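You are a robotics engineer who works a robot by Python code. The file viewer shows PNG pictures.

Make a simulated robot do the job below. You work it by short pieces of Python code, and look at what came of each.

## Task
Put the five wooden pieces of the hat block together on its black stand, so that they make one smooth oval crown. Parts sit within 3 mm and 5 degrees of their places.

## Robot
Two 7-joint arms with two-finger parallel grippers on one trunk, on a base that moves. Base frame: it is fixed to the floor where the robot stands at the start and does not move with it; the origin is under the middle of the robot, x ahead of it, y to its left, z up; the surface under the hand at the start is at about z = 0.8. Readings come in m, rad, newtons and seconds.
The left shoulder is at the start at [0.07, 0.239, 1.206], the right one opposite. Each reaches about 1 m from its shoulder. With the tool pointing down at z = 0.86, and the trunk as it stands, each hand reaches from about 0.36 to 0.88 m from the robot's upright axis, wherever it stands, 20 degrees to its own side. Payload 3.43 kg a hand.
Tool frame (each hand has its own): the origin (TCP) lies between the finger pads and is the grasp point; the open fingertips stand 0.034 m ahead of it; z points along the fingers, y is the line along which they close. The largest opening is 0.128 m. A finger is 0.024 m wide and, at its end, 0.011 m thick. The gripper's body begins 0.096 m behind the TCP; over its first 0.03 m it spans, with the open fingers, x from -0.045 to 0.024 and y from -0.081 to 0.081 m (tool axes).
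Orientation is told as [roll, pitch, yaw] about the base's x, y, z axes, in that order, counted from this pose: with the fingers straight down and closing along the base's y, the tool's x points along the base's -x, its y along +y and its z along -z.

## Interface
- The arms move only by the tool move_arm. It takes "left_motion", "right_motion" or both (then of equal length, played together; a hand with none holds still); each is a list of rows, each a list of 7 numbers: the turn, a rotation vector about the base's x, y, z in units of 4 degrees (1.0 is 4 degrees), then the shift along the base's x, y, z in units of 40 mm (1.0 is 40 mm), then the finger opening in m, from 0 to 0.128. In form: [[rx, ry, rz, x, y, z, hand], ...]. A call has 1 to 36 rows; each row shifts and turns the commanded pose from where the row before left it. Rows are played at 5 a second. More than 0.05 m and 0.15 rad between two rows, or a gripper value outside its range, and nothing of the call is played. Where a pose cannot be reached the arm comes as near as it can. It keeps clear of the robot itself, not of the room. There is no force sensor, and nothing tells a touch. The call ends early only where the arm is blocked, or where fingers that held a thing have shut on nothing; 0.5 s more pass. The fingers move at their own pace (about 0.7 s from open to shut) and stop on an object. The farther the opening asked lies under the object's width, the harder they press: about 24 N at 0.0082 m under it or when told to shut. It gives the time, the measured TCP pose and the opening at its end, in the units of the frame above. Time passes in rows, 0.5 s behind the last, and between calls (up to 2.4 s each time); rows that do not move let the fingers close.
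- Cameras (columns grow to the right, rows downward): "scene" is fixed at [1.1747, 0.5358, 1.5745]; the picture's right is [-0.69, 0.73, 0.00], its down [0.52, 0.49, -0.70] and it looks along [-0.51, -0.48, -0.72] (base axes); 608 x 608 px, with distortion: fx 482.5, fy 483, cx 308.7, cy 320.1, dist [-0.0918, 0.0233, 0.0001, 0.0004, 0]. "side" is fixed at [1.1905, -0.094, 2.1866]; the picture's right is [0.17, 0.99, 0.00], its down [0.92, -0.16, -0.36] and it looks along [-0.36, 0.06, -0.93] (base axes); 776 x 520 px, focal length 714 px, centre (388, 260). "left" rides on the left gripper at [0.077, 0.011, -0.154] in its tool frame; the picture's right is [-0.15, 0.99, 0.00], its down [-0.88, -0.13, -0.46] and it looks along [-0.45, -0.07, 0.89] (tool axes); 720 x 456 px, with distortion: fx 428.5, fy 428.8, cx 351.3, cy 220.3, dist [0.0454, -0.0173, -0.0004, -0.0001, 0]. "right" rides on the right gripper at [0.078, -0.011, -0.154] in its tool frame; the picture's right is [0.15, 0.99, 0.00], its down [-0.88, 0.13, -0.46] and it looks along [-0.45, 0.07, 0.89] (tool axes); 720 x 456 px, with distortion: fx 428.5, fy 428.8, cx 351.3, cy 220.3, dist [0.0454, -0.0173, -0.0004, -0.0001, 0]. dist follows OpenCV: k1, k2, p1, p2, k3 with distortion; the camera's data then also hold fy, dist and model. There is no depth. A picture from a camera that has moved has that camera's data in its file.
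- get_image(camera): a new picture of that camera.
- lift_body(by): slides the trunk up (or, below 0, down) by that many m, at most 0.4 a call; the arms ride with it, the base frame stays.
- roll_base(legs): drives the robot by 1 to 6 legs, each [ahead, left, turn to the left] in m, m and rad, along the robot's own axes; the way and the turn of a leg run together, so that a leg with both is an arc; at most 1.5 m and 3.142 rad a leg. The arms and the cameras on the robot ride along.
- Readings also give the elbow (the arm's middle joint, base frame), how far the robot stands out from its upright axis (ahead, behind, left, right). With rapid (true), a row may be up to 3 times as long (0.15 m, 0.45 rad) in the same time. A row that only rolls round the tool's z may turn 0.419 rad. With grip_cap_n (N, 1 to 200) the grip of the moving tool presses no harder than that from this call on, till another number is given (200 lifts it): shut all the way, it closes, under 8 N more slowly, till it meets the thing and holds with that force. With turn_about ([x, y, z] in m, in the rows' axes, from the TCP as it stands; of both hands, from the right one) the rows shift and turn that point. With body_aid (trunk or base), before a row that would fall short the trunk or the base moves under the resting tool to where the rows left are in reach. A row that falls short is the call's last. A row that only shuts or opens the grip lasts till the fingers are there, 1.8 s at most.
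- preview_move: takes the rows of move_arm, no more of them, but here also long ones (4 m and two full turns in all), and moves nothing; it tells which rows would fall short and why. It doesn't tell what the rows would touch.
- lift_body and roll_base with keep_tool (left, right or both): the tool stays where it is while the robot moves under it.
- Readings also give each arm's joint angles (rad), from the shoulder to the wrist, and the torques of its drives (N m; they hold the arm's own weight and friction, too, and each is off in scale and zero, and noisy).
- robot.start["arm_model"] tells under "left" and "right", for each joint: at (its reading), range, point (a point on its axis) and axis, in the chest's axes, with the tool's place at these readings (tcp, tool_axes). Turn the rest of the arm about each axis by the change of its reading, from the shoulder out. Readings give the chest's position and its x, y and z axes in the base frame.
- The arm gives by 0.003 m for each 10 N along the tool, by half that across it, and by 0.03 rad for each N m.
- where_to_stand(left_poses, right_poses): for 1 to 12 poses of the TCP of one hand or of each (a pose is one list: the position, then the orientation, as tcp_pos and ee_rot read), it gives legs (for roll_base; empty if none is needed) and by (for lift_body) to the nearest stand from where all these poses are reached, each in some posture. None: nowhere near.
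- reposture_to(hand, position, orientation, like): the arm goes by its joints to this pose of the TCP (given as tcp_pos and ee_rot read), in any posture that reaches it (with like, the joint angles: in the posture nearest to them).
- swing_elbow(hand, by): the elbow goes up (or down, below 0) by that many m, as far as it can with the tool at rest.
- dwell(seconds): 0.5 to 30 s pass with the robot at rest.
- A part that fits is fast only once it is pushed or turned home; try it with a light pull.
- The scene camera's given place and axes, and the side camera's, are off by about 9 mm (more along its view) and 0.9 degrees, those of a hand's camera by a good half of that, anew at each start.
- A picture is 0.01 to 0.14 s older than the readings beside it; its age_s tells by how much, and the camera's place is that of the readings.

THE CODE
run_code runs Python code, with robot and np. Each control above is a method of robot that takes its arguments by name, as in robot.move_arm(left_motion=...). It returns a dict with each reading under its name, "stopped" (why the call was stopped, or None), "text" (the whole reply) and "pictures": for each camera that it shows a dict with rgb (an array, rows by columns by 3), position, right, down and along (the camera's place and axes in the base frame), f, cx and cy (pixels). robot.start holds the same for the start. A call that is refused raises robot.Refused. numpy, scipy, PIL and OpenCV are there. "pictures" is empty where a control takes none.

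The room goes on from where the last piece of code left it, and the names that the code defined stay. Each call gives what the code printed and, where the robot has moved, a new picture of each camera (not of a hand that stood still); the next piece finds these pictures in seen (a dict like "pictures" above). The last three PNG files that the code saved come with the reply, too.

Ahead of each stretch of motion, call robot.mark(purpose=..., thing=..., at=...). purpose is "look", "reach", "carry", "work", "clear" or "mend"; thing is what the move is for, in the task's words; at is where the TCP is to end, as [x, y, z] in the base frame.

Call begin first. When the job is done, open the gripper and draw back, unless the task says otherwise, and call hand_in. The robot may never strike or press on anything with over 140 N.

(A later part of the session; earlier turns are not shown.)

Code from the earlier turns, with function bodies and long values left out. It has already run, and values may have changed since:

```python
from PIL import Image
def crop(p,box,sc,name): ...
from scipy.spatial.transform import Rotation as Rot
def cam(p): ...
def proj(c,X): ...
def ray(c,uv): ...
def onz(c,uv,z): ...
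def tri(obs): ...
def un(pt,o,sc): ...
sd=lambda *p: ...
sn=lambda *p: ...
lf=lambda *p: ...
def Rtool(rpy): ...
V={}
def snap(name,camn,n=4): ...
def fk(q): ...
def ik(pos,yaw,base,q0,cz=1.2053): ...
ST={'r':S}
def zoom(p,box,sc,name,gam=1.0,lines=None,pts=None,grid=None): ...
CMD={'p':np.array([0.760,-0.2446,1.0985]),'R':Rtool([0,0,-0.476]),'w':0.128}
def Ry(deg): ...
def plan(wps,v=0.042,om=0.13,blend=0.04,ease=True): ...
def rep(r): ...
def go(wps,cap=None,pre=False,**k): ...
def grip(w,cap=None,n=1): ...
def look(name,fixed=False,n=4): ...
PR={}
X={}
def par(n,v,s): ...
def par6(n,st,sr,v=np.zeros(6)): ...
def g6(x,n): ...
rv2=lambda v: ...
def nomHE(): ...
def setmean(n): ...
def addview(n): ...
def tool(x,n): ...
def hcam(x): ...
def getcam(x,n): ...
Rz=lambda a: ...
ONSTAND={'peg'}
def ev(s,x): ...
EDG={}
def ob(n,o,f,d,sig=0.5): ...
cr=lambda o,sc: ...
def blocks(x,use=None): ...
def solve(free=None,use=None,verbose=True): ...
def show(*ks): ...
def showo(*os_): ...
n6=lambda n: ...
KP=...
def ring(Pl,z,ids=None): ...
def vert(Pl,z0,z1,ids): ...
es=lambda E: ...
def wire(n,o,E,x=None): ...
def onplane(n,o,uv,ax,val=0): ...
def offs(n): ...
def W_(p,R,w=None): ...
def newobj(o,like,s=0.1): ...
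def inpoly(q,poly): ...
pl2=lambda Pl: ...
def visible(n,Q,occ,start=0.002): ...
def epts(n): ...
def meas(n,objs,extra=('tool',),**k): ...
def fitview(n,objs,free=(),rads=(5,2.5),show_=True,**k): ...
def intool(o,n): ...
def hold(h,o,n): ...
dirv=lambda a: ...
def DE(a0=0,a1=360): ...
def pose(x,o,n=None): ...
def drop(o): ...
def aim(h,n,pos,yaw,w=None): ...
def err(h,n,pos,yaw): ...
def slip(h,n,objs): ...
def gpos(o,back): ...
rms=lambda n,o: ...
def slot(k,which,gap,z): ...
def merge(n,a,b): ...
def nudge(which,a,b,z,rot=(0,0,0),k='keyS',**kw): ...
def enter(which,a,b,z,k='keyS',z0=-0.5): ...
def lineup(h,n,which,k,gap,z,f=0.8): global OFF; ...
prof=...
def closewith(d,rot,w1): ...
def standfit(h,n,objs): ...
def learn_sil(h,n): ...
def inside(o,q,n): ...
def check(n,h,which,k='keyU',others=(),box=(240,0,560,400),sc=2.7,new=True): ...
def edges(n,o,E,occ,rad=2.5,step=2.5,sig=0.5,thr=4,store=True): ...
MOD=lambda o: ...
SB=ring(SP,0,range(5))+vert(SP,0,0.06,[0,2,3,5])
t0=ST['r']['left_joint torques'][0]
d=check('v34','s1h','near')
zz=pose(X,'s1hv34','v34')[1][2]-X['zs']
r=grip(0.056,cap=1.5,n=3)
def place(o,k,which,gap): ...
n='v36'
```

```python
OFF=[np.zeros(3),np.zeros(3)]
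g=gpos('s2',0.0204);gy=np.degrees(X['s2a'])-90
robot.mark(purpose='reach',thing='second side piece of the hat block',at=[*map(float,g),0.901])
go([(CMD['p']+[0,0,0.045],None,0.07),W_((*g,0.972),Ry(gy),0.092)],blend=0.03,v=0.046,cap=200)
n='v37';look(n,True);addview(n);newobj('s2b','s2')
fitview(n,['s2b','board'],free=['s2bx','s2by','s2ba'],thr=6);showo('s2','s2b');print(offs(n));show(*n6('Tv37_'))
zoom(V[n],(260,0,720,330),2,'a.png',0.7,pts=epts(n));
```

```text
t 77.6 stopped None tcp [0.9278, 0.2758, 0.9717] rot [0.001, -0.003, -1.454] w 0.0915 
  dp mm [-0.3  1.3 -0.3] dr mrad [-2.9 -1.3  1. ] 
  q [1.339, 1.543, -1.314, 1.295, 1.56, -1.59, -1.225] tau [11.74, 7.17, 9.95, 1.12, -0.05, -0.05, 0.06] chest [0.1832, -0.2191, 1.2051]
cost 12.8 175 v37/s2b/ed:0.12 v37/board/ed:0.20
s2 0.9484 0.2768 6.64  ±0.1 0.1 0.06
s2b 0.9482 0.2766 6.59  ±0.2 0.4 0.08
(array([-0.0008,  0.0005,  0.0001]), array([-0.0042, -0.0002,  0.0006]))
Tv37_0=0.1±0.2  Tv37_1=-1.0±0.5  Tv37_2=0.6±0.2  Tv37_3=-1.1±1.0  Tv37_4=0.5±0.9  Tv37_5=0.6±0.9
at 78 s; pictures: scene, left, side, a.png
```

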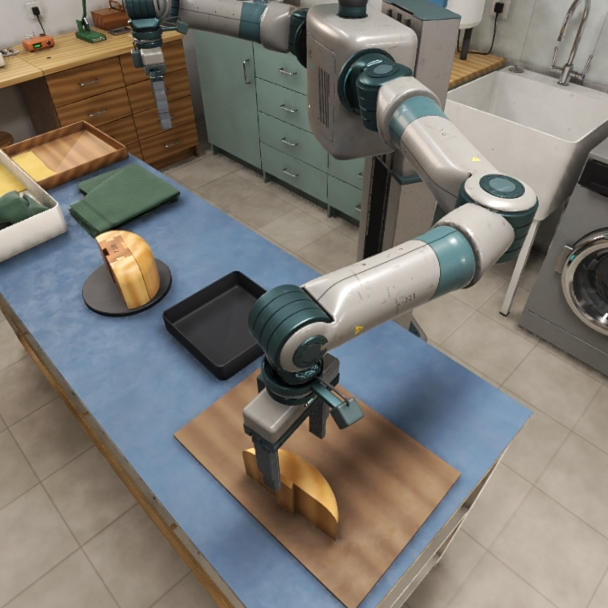

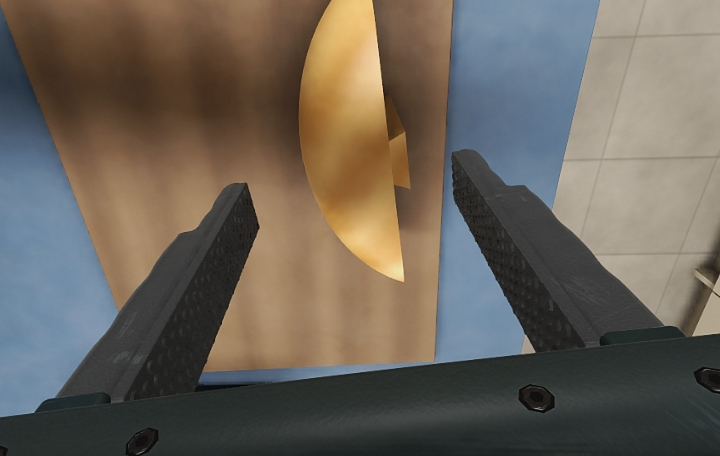

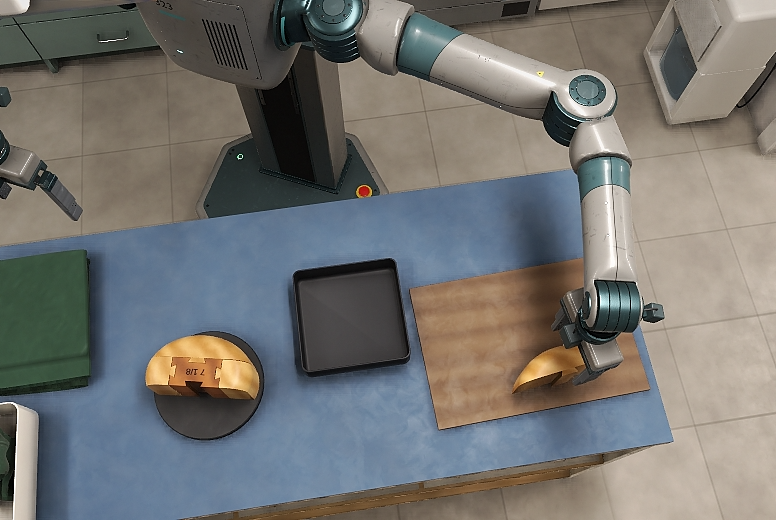

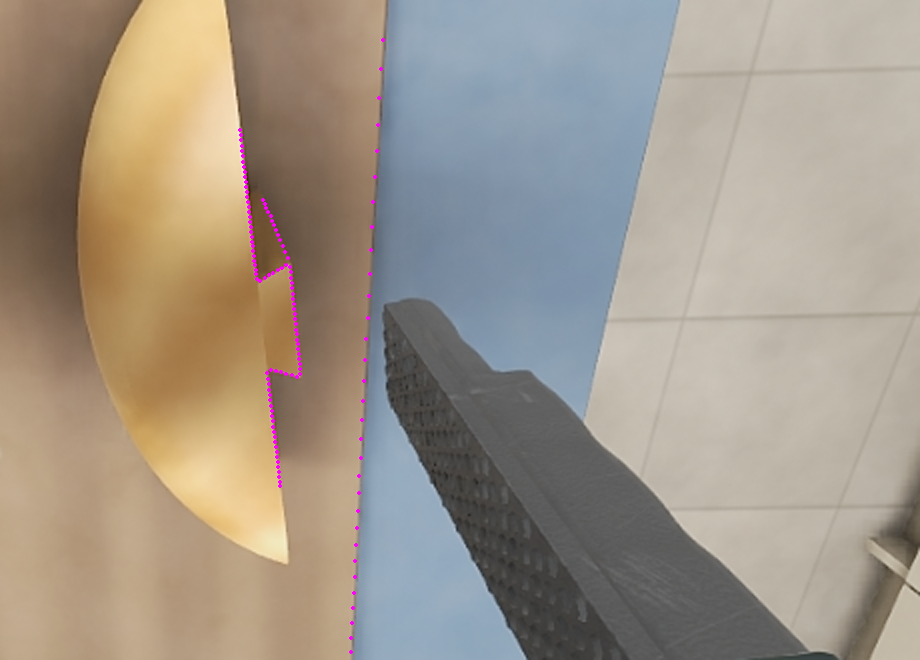

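```python
merge('v37','s2b','s2')
OFF=[np.array([-0.0015,0.0010,0.0003]),np.array([-0.001,0.002,0.0005])]
go([W_((*g,0.9005),Ry(gy),0.078)],v=0.03)
n='v38';look(n);addview(n);fitview(n,['s2','board'],thr=6);print(offs(n),intool('s2',n),len(EDG[(n,'s2')][1]));show(*n6('T'+n+'_'))
t_,R_=intool('s2',n);t_=t_+R_@[0,0,0.07];print(t_)
if rms(n,'s2')<0.8 and abs(t_[1]-0.0204)<0.002 and abs(t_[0])<0.003 and len(EDG[(n,'s2')][1])>80:
    grip(0.0);n='v39';look(n,True);addview(n);hold('s2h','s2','v38');X['s2h_1']+=0.0203-t_[1]
    for i in(3,4,5):PR[f's2h_{i}']=(0,0.004)
    fitview(n,['s2h','board'],free=n6('s2h_'),thr=5,rads=(7,4,2));standfit('s2h',n,['board']);learn_sil('s2h',n)
    zoom(V[n],(240,0,560,400),2.2,'a.png',0.7,wire(n,'s2h',MOD('s2h')))
```

```text
t 79.1 stopped None tcp [0.9295, 0.2742, 0.9003] rot [0.003, 0.001, -1.454] w 0.0794 
  dp mm [-0.1  0.7  0.1] dr mrad [ 0.3 -0.9  1.5] 
  q [1.213, 1.522, -1.379, 1.278, 1.599, -1.401, -1.227] tau [11.18, 11.05, 9.34, 0.55, -0.03, 0.11, 0.06] chest [0.1832, -0.2191, 1.2051]
cost 15.8 185 v38/s2/ed:0.13 v38/board/ed:0.23
(array([-0.0001,  0.0003,  0.0002]), array([0.0002, 0.0004, 0.0013])) (array([0.0008, 0.0189, 0.0927]), array([[-0.0008,  1.    ,  0.001 ],
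       [ 1.    ,  0.0008,  0.0017],
       [ 0.0017,  0.001 , -1.    ]])) 146
Tv38_0=0.4±0.0  Tv38_1=-0.7±0.1  Tv38_2=0.8±0.2  Tv38_3=0.1±1.1  Tv38_4=1.1±0.6  Tv38_5=0.1±0.5
[0.0008 0.0191 0.0227]
t 80.0 stopped None tcp [0.9294, 0.2747, 0.9001] rot [-0.003, 0.001, -1.454] w 0.0578 
  dp mm [-0.2  1.2 -0.1] dr mrad [-0.4  5.1  1.5] 
  q [1.213, 1.52, -1.379, 1.271, 1.6, -1.408, -1.23] tau [12.88, 10.13, 10.24, 0.02, -0.07, 0.24, 0.03] chest [0.1832, -0.219, 1.2051]
cost 11.0 155 v39/s2h/ed:0.13 v39/board/ed:0.30
cost 11.3 157 v39/s2h/ed:0.13 v39/board/ed:0.30
(array([0.0003, 0.0203, 0.0925]), array([[-0.0021,  1.    ,  0.0015],
       [ 1.    ,  0.0021, -0.0006],
       [-0.0006,  0.0015, -1.    ]])) (array([[ 0.9935, -0.1135,  0.0025],
       [ 0.1135,  0.9935,  0.0003],
       [-0.0025,  0.    ,  1.    ]]), array([0.9489, 0.2777, 0.8078])) (array([-0.0006,  0.0015,  0.0002]), array([0.0001, 0.0052, 0.0005]))
s2h_0=0.3±0.2  s2h_1=20.3±0.1  s2h_2=92.5±0.3  s2h_3=-0.6±1.3  s2h_4=-1.5±1.2  s2h_5=2.1±0.7
sil 96 94 0.17181418939007775 4 59
at 80 s; pictures: scene, left, side, a.png
```

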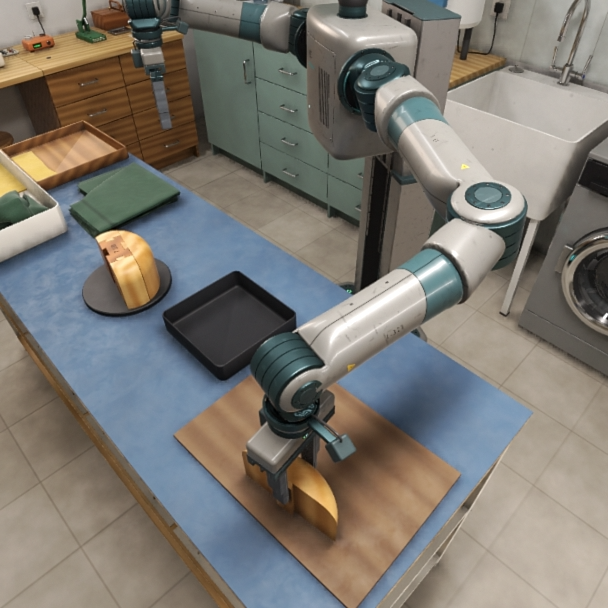

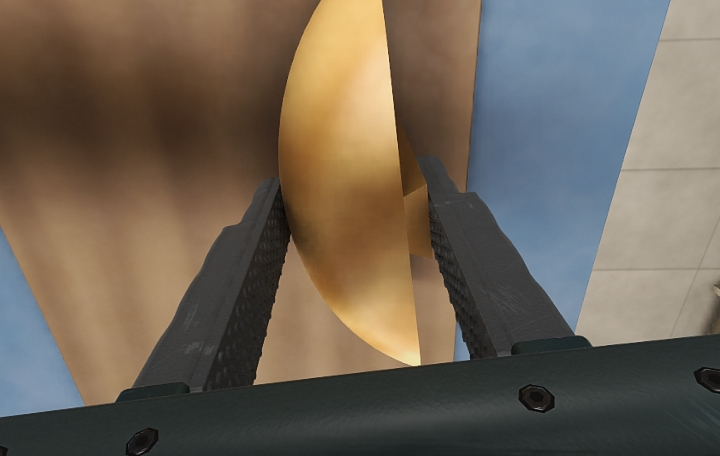

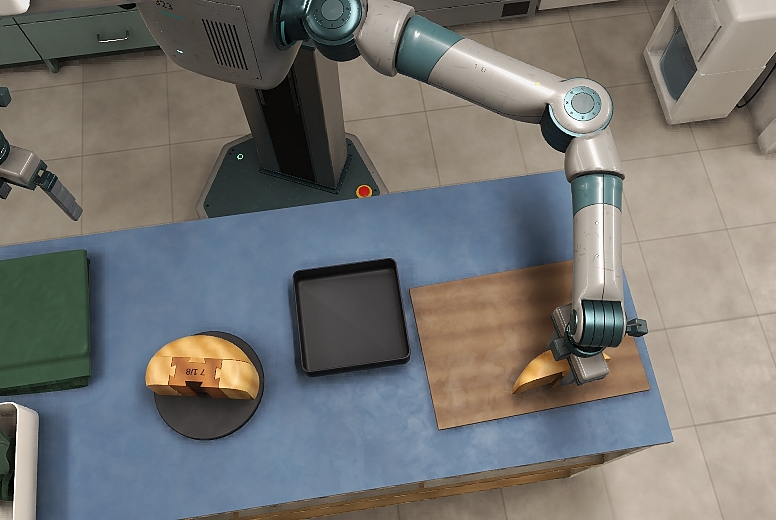

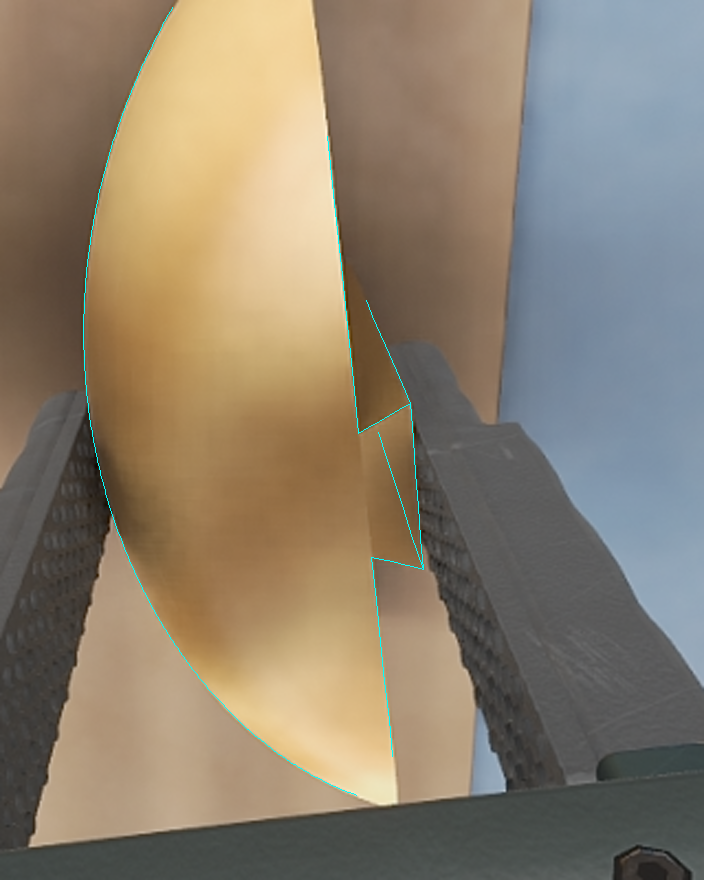

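```python
X['keyVa']=np.radians(-102.7)
OFF=[np.array([-0.0008,0.0003,0.0003]),np.array([0,0.0,0.0005])]
tgt=aim('s2h','v39',*slot('keyV','far',0.0015,0.107));print(tgt,Rot.from_matrix(tgt[1]@CMD['R'].T).as_rotvec())
robot.mark(purpose='carry',thing='second side piece of the hat block',at=[float(tgt[0][0]),float(tgt[0][1]),0.95])
wp=[(CMD['p']+[0,0,0.10],None,None),(tgt[0]+[0.003,0.02,0.022],tgt[1],None),tgt]
rows,_=plan(wp,blend=0.03,v=0.04);pv=robot.preview_move(left_motion=rows)['text'];print(len(rows),pv)
if pv.startswith('every row is in reach'):
    go(wp,blend=0.03,v=0.04)
    SKIP={6,8,16,18,1,3}
    check('v40','s2h','far',k='keyV',box=(350,0,560,280),sc=4);show(*n6('Tv40_'))
```

```text
(array([ 0.8887, -0.3987,  1.0135]), array([[-0.2183, -0.9759,  0.0002],
       [-0.9759,  0.2183, -0.0016],
       [ 0.0015, -0.0006, -1.    ]]), None) [-0.0037  0.0012  2.8062]
26 every row is in reach
t 85.8 stopped None tcp [0.8872, -0.4005, 1.0156] rot [0.0, 0.003, 1.347] w 0.0578 
  dp mm [-1.5 -1.8  2.1] dr mrad [-1.4  0.9 -3.7] 
  q [1.529, 0.456, -1.353, 1.347, 1.487, -1.751, 2.704] tau [34.0, 0.44, 11.38, 1.28, 0.1, 0.14, 0.0] chest [0.1854, -0.2214, 1.2041]
cost 84.5 315 v40/s2hv40/ed:0.24 v40/keyVv40/ed:0.36
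slip mm [-0.04  0.2  -0.17] mrad [-2.   0.6 -0.6] sd [0.1 0.1 0.1 1.3 1.4 0.5] key moved [ 0.9 -0.8  1.7]
err mm (own axes) [  0.     1.52 108.87] world [ -0.33  -1.48 108.87] rot mrad [-3.7  3.6 -6.4] offs [array([-1.4, -1.5,  2. ]), array([-3.5,  1.5, -4.9])]
Tv40_0=-0.0±0.7  Tv40_1=0.0±0.7  Tv40_2=0.3±0.6  Tv40_3=-1.6±1.1  Tv40_4=0.7±1.2  Tv40_5=-0.0±1.2
at 86 s; pictures: scene, left, side, a.png
```

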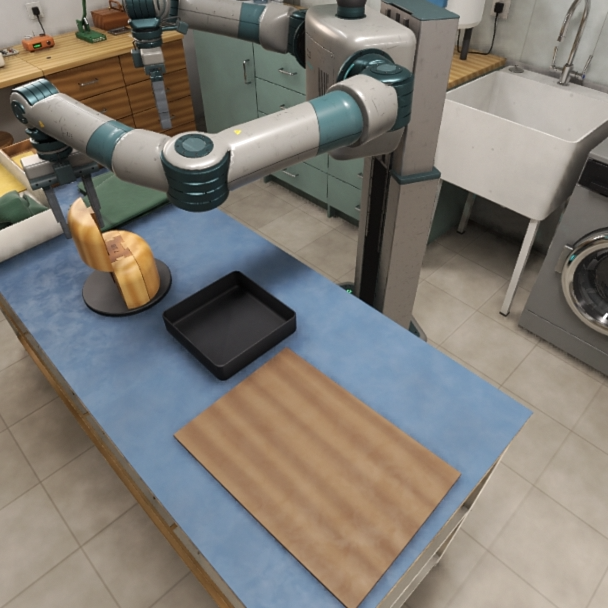

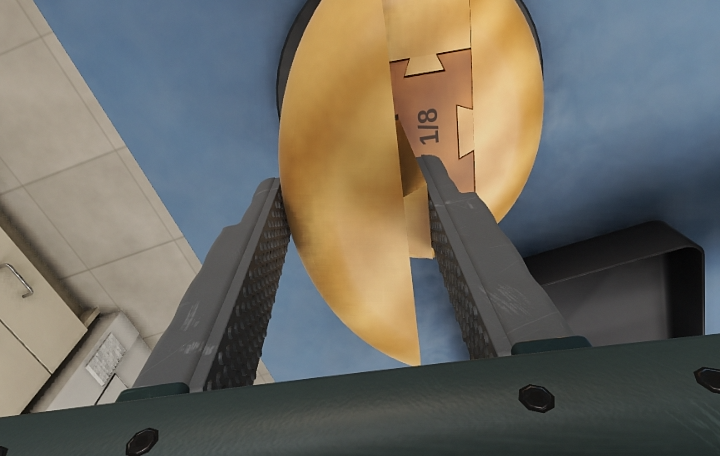

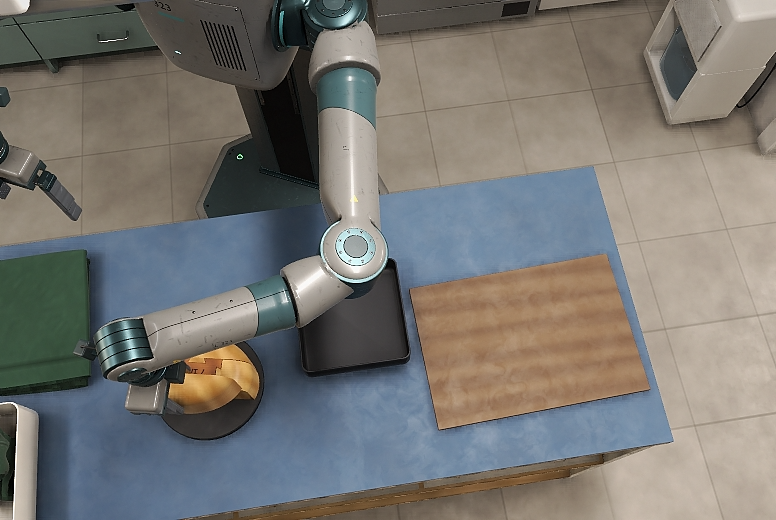

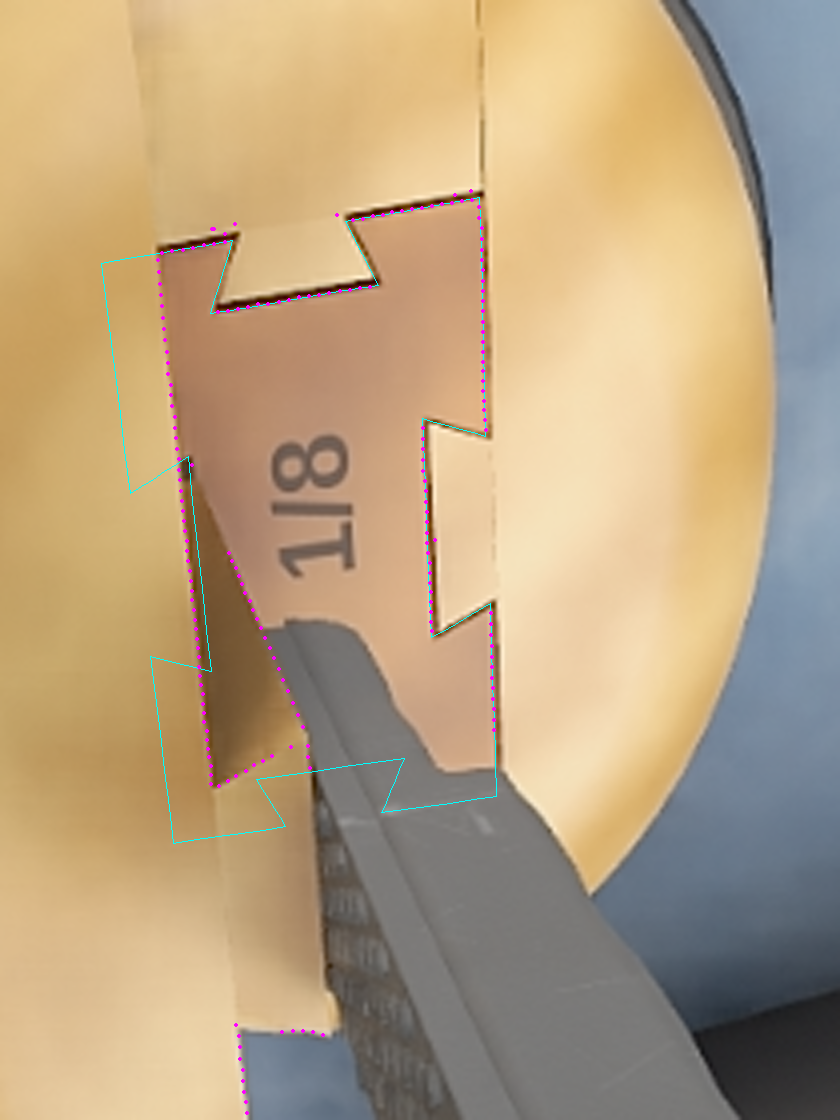

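```python
nudge('far',-1.5,-1.1,-6.0,rot=(0,0,4),k='keyV')
check('v41','s2h','far',k='keyV',box=(350,0,560,280),sc=4);
zoom(V['v41'],(380,100,430,150),14,'b.png',0.5,wire('v41','keyVv41',ring(KP,'H'))+wire('v41','s2hv41',SB));
```

```text
t 87.2 stopped None tcp [0.888, -0.4005, 1.0062] rot [0.001, 0.004, 1.356] w 0.0578 
  dp mm [-2.4 -2.6 -1.3] dr mrad [-2.1  2.1  1.3] 
  q [1.518, 0.456, -1.354, 1.342, 1.48, -1.742, 2.705] tau [34.01, 1.16, 11.1, 1.91, 0.07, 0.03, 0.06] chest [0.1854, -0.2217, 1.2041]
cost 83.4 316 v41/s2hv41/ed:0.26 v41/keyVv41/ed:0.32
slip mm [-0.08  0.2  -0.13] mrad [-2.1 -0.2 -0.6] sd [0.1 0.1 0.1 1.3 1.4 0.5] key moved [-0.1 -1.5  3.4]
err mm (own axes) [ -1.24   1.14 101.34] world [  0.96  -1.39 101.34] rot mrad [-0.9  4.4  0.5] offs [array([-2.6, -2.9,  0.5]), array([-1.5,  2.4, -0.2])]
at 87 s; pictures: scene, left, side, a.png, b.png
```

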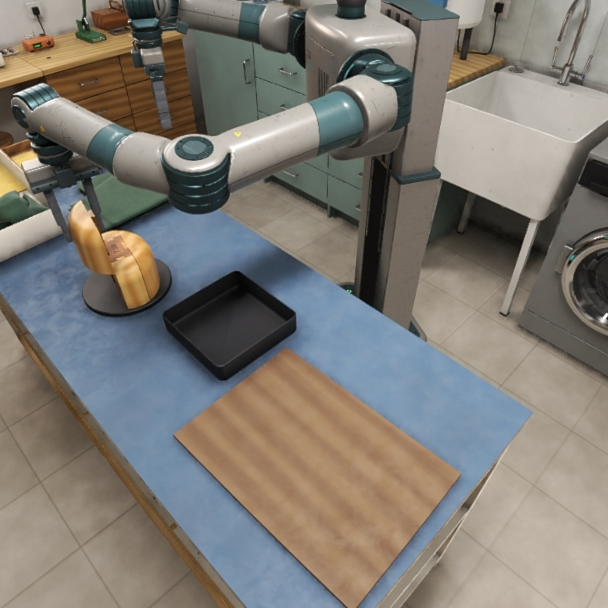

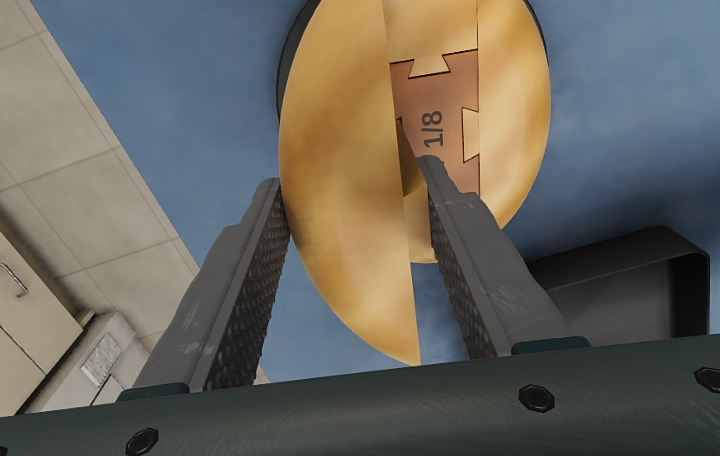

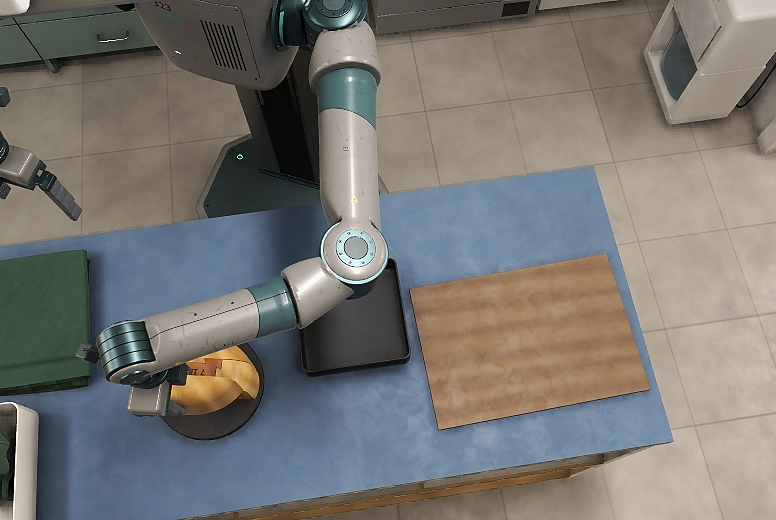

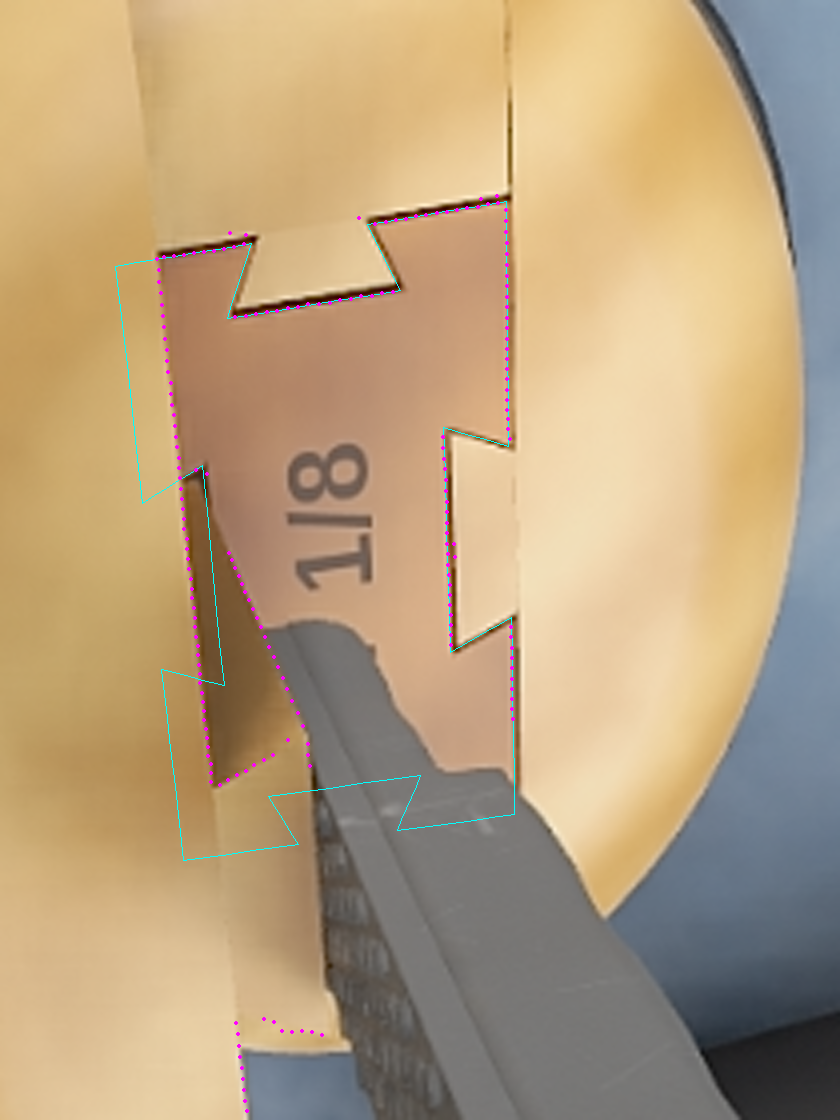

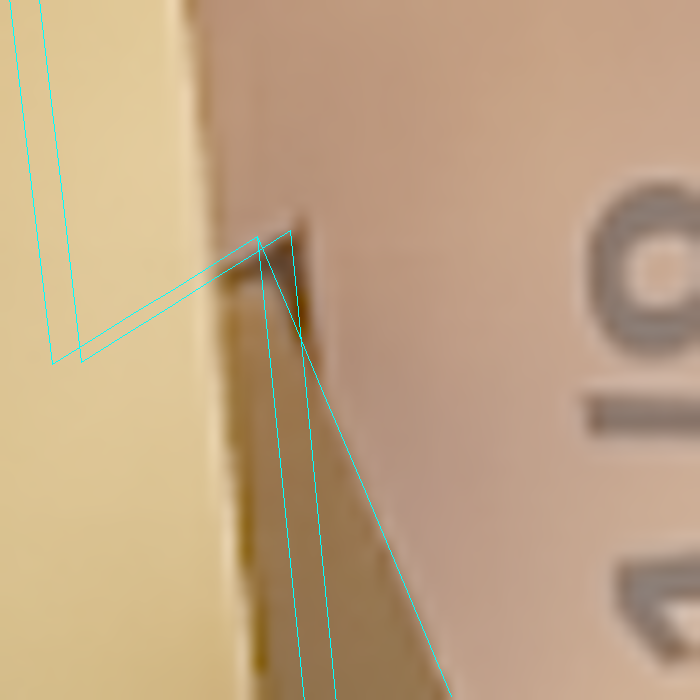

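```python
t0=ST['r']['left_joint torques'][0]
r=enter('far',-0.2,-0.8,-11,k='keyV',z0=0)
d=check('v42','s2h','far',k='keyV')
zz=pose(X,'s2hv42','v42')[1][2]-X['zs']
if zz<0.0945 and abs(r['left_joint torques'][0]-t0)<2.5 and np.linalg.norm(d)<0.001:
    nudge('far',0.3,0,(0.043-zz)*1e3,k='keyV',v=0.014)
    check('v43','s2h','far',k='keyV')
```

```text
t 88.6 stopped None tcp [0.8899, -0.398, 0.9956] rot [0.007, 0.0, 1.356] w 0.0578 
  dp mm [-0.9 -0.8 -0.9] dr mrad [3.1 7.1 1.3] 
  q [1.503, 0.457, -1.356, 1.337, 1.471, -1.733, 2.698] tau [34.68, 1.86, 9.8, 0.93, -0.68, -0.27, -0.08] chest [0.1841, -0.2231, 1.2041]
cost 76.8 322 v42/s2hv42/ed:0.25 v42/keyVv42/ed:0.30
slip mm [-0.05  0.24 -0.16] mrad [-2.6  0.3 -0.8] sd [0.1 0.1 0.1 1.3 1.4 0.5] key moved [ 1.3 -0.   1.8]
err mm (own axes) [-1.1  -0.31 90.36] world [ 1.14  0.06 90.36] rot mrad [2.5 9.7 3.2] offs [array([-1. , -1. ,  0.3]), array([2.2, 7.1, 0.7])]
t 90.1 stopped None tcp [0.889, -0.3997, 0.948] rot [0.005, 0.0, 1.357] w 0.0578 
  dp mm [-1.5 -2.6 -1.1] dr mrad [2.6 5.1 2.3] 
  q [1.435, 0.461, -1.37, 1.344, 1.421, -1.676, 2.698] tau [34.31, 2.32, 9.89, 1.31, -0.72, -0.35, -0.11] chest [0.1843, -0.2231, 1.2041]
cost 57.9 334 v43/s2hv43/ed:0.19 v43/keyVv43/ed:0.25
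slip mm [-0.07  0.13 -0.09] mrad [-1.4  0.3 -0.7] sd [0.1 0.1 0.1 1.6 1.3 0.5] key moved [ 0.9 -0.1  4.9]
err mm (own axes) [-1.21 -0.17 42.63] world [ 1.22 -0.09 42.63] rot mrad [2.8 6.7 0.8] offs [array([-1.3, -1.3,  0.1]), array([2.8, 5.2, 1.5])]
at 90 s; pictures: scene, left, side, a.png
```

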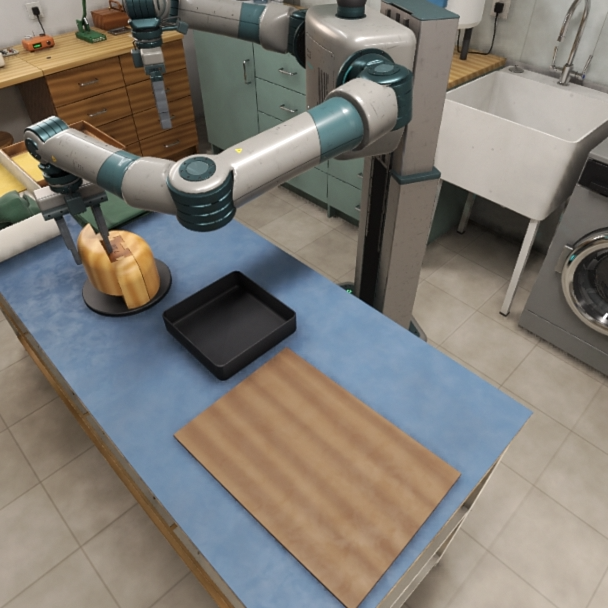

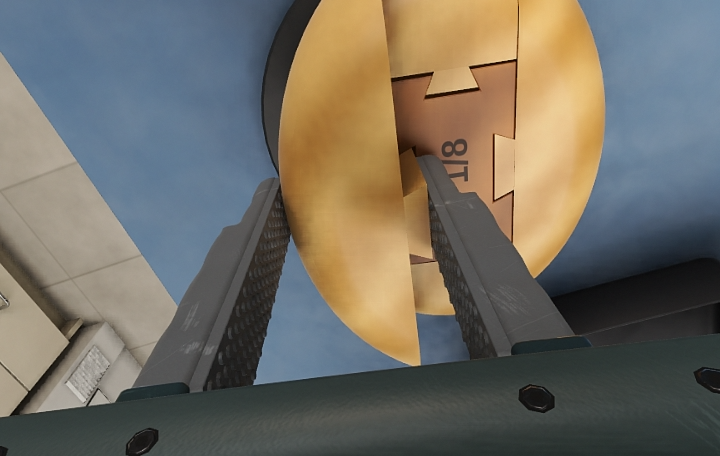

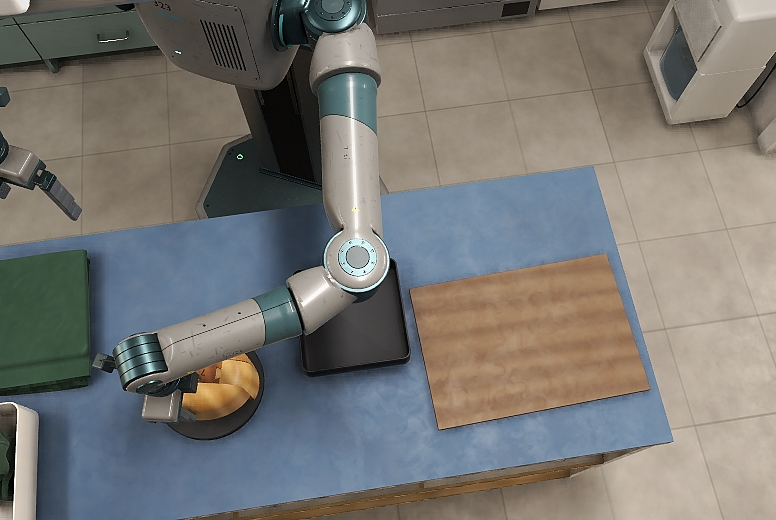

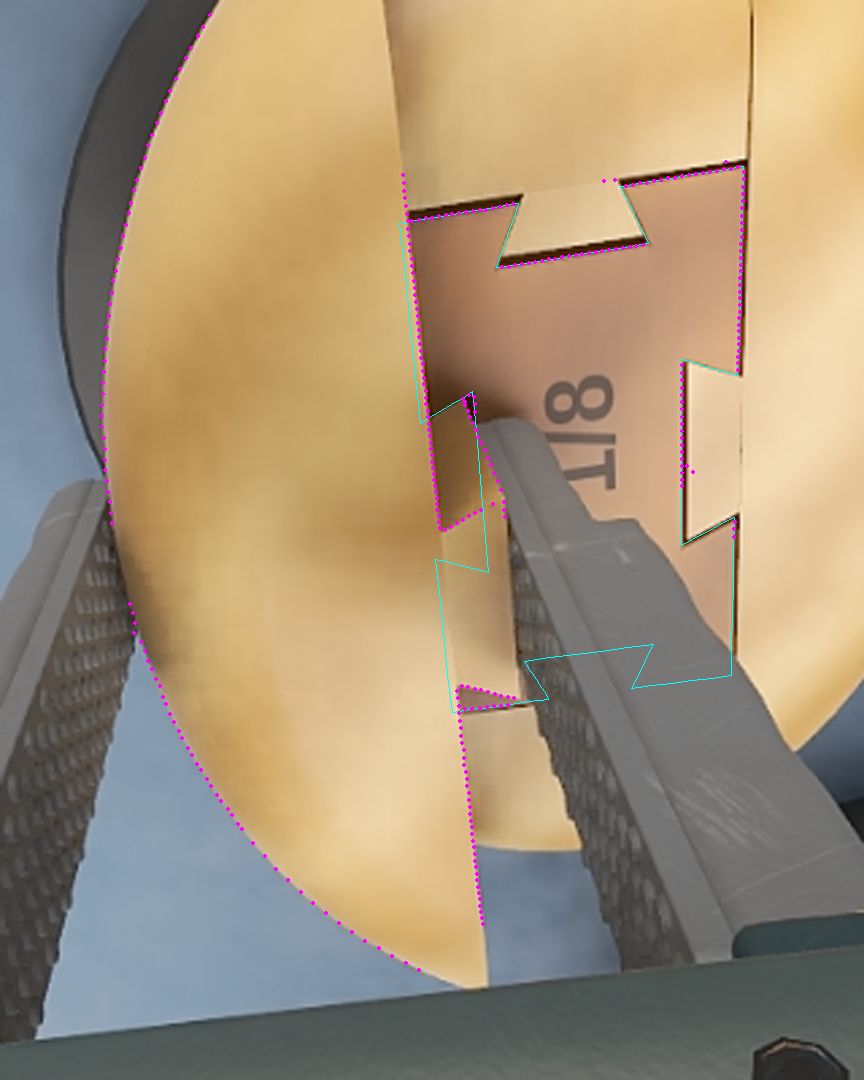

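```python
robot.mark(purpose='work',thing='second side piece of the hat block',at=[0.889,-0.399,0.949])
r=grip(0.056,cap=1.5,n=3)
look('v44',True);addview('v44')
zoom(V['v44'],(250,0,620,340),3.2,'a.png',0.8)
Image.fromarray(np.hstack([zoom(V[n],(70,205,180,325),5,None,0.8) for n in('v43_scene','v44_scene')])).save('b.png')
```

```text
t 90.8 stopped None tcp [0.8893, -0.3996, 0.9479] rot [0.01, 0.003, 1.358] w 0.0584 
  dp mm [-1.2 -2.5 -1.2] dr mrad [ 0.8 10.6  3.3] 
  q [1.435, 0.459, -1.37, 1.339, 1.424, -1.677, 2.693] tau [33.8, 2.33, 10.19, 1.13, -0.63, -0.2, -0.04] chest [0.184, -0.223, 1.2041]
at 91 s; pictures: scene, side, a.png, b.png
```

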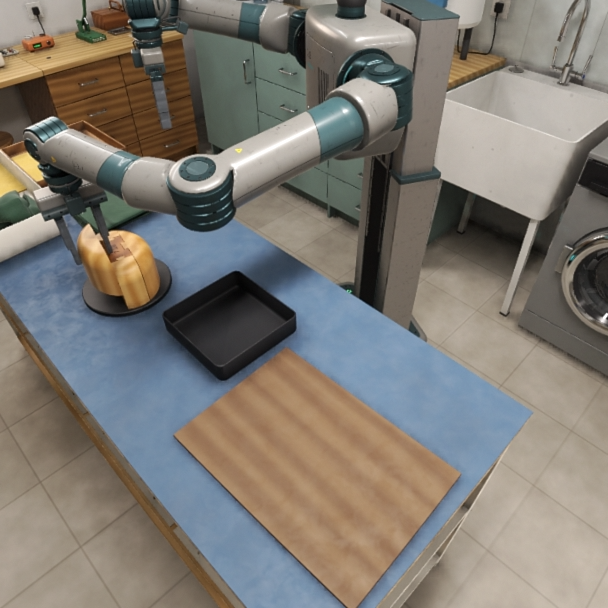

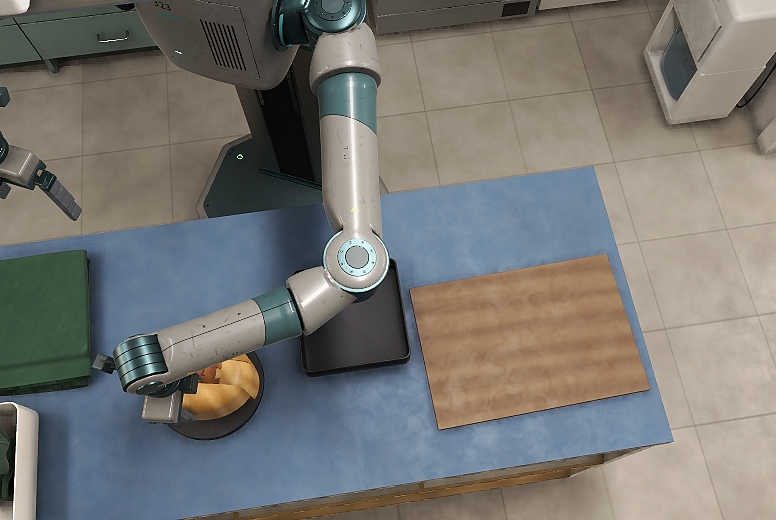

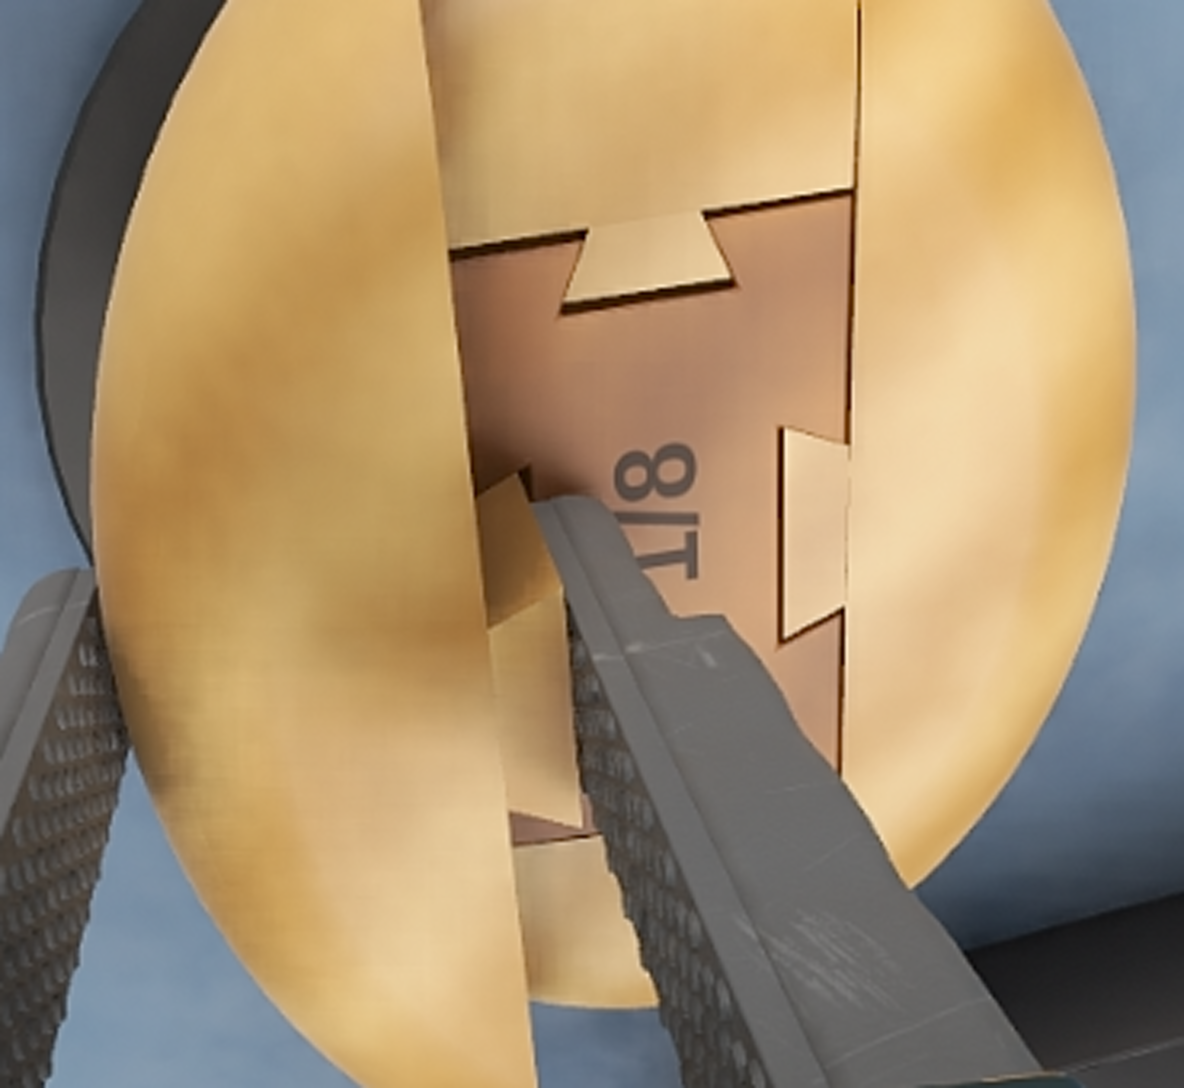

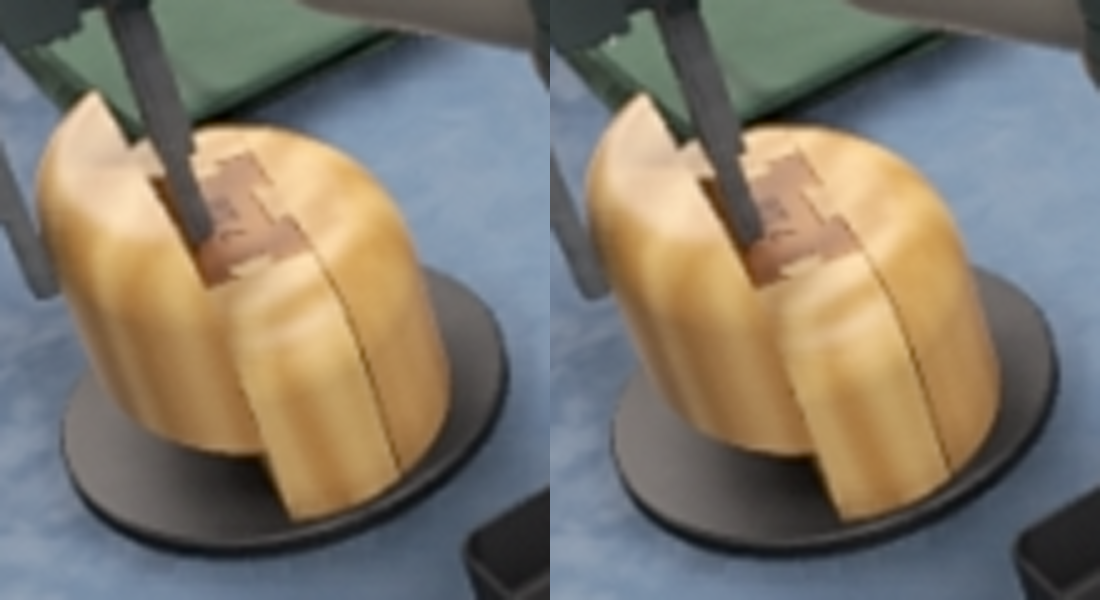

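```python
r=grip(0.063,n=2)
look('v45',True);addview('v45')
zoom(V['v45'],(250,0,620,340),3.2,'a.png',0.8)
Image.fromarray(np.hstack([zoom(V[n],(70,205,180,325),5,None,0.8) for n in('v44_scene','v45_scene')])).save('b.png')
```

```text
t 92.2 stopped None tcp [0.8903, -0.3974, 0.9485] rot [0.001, -0.002, 1.358] w 0.0618 
  dp mm [-0.2 -0.3 -0.6] dr mrad [3.7 0.8 3.3] 
  q [1.435, 0.461, -1.372, 1.344, 1.417, -1.677, 2.698] tau [32.11, 0.49, 9.6, 1.92, 0.05, 0.06, 0.03] chest [0.1842, -0.2227, 1.2041]
at 92 s; pictures: scene, left, side, a.png, b.png
```

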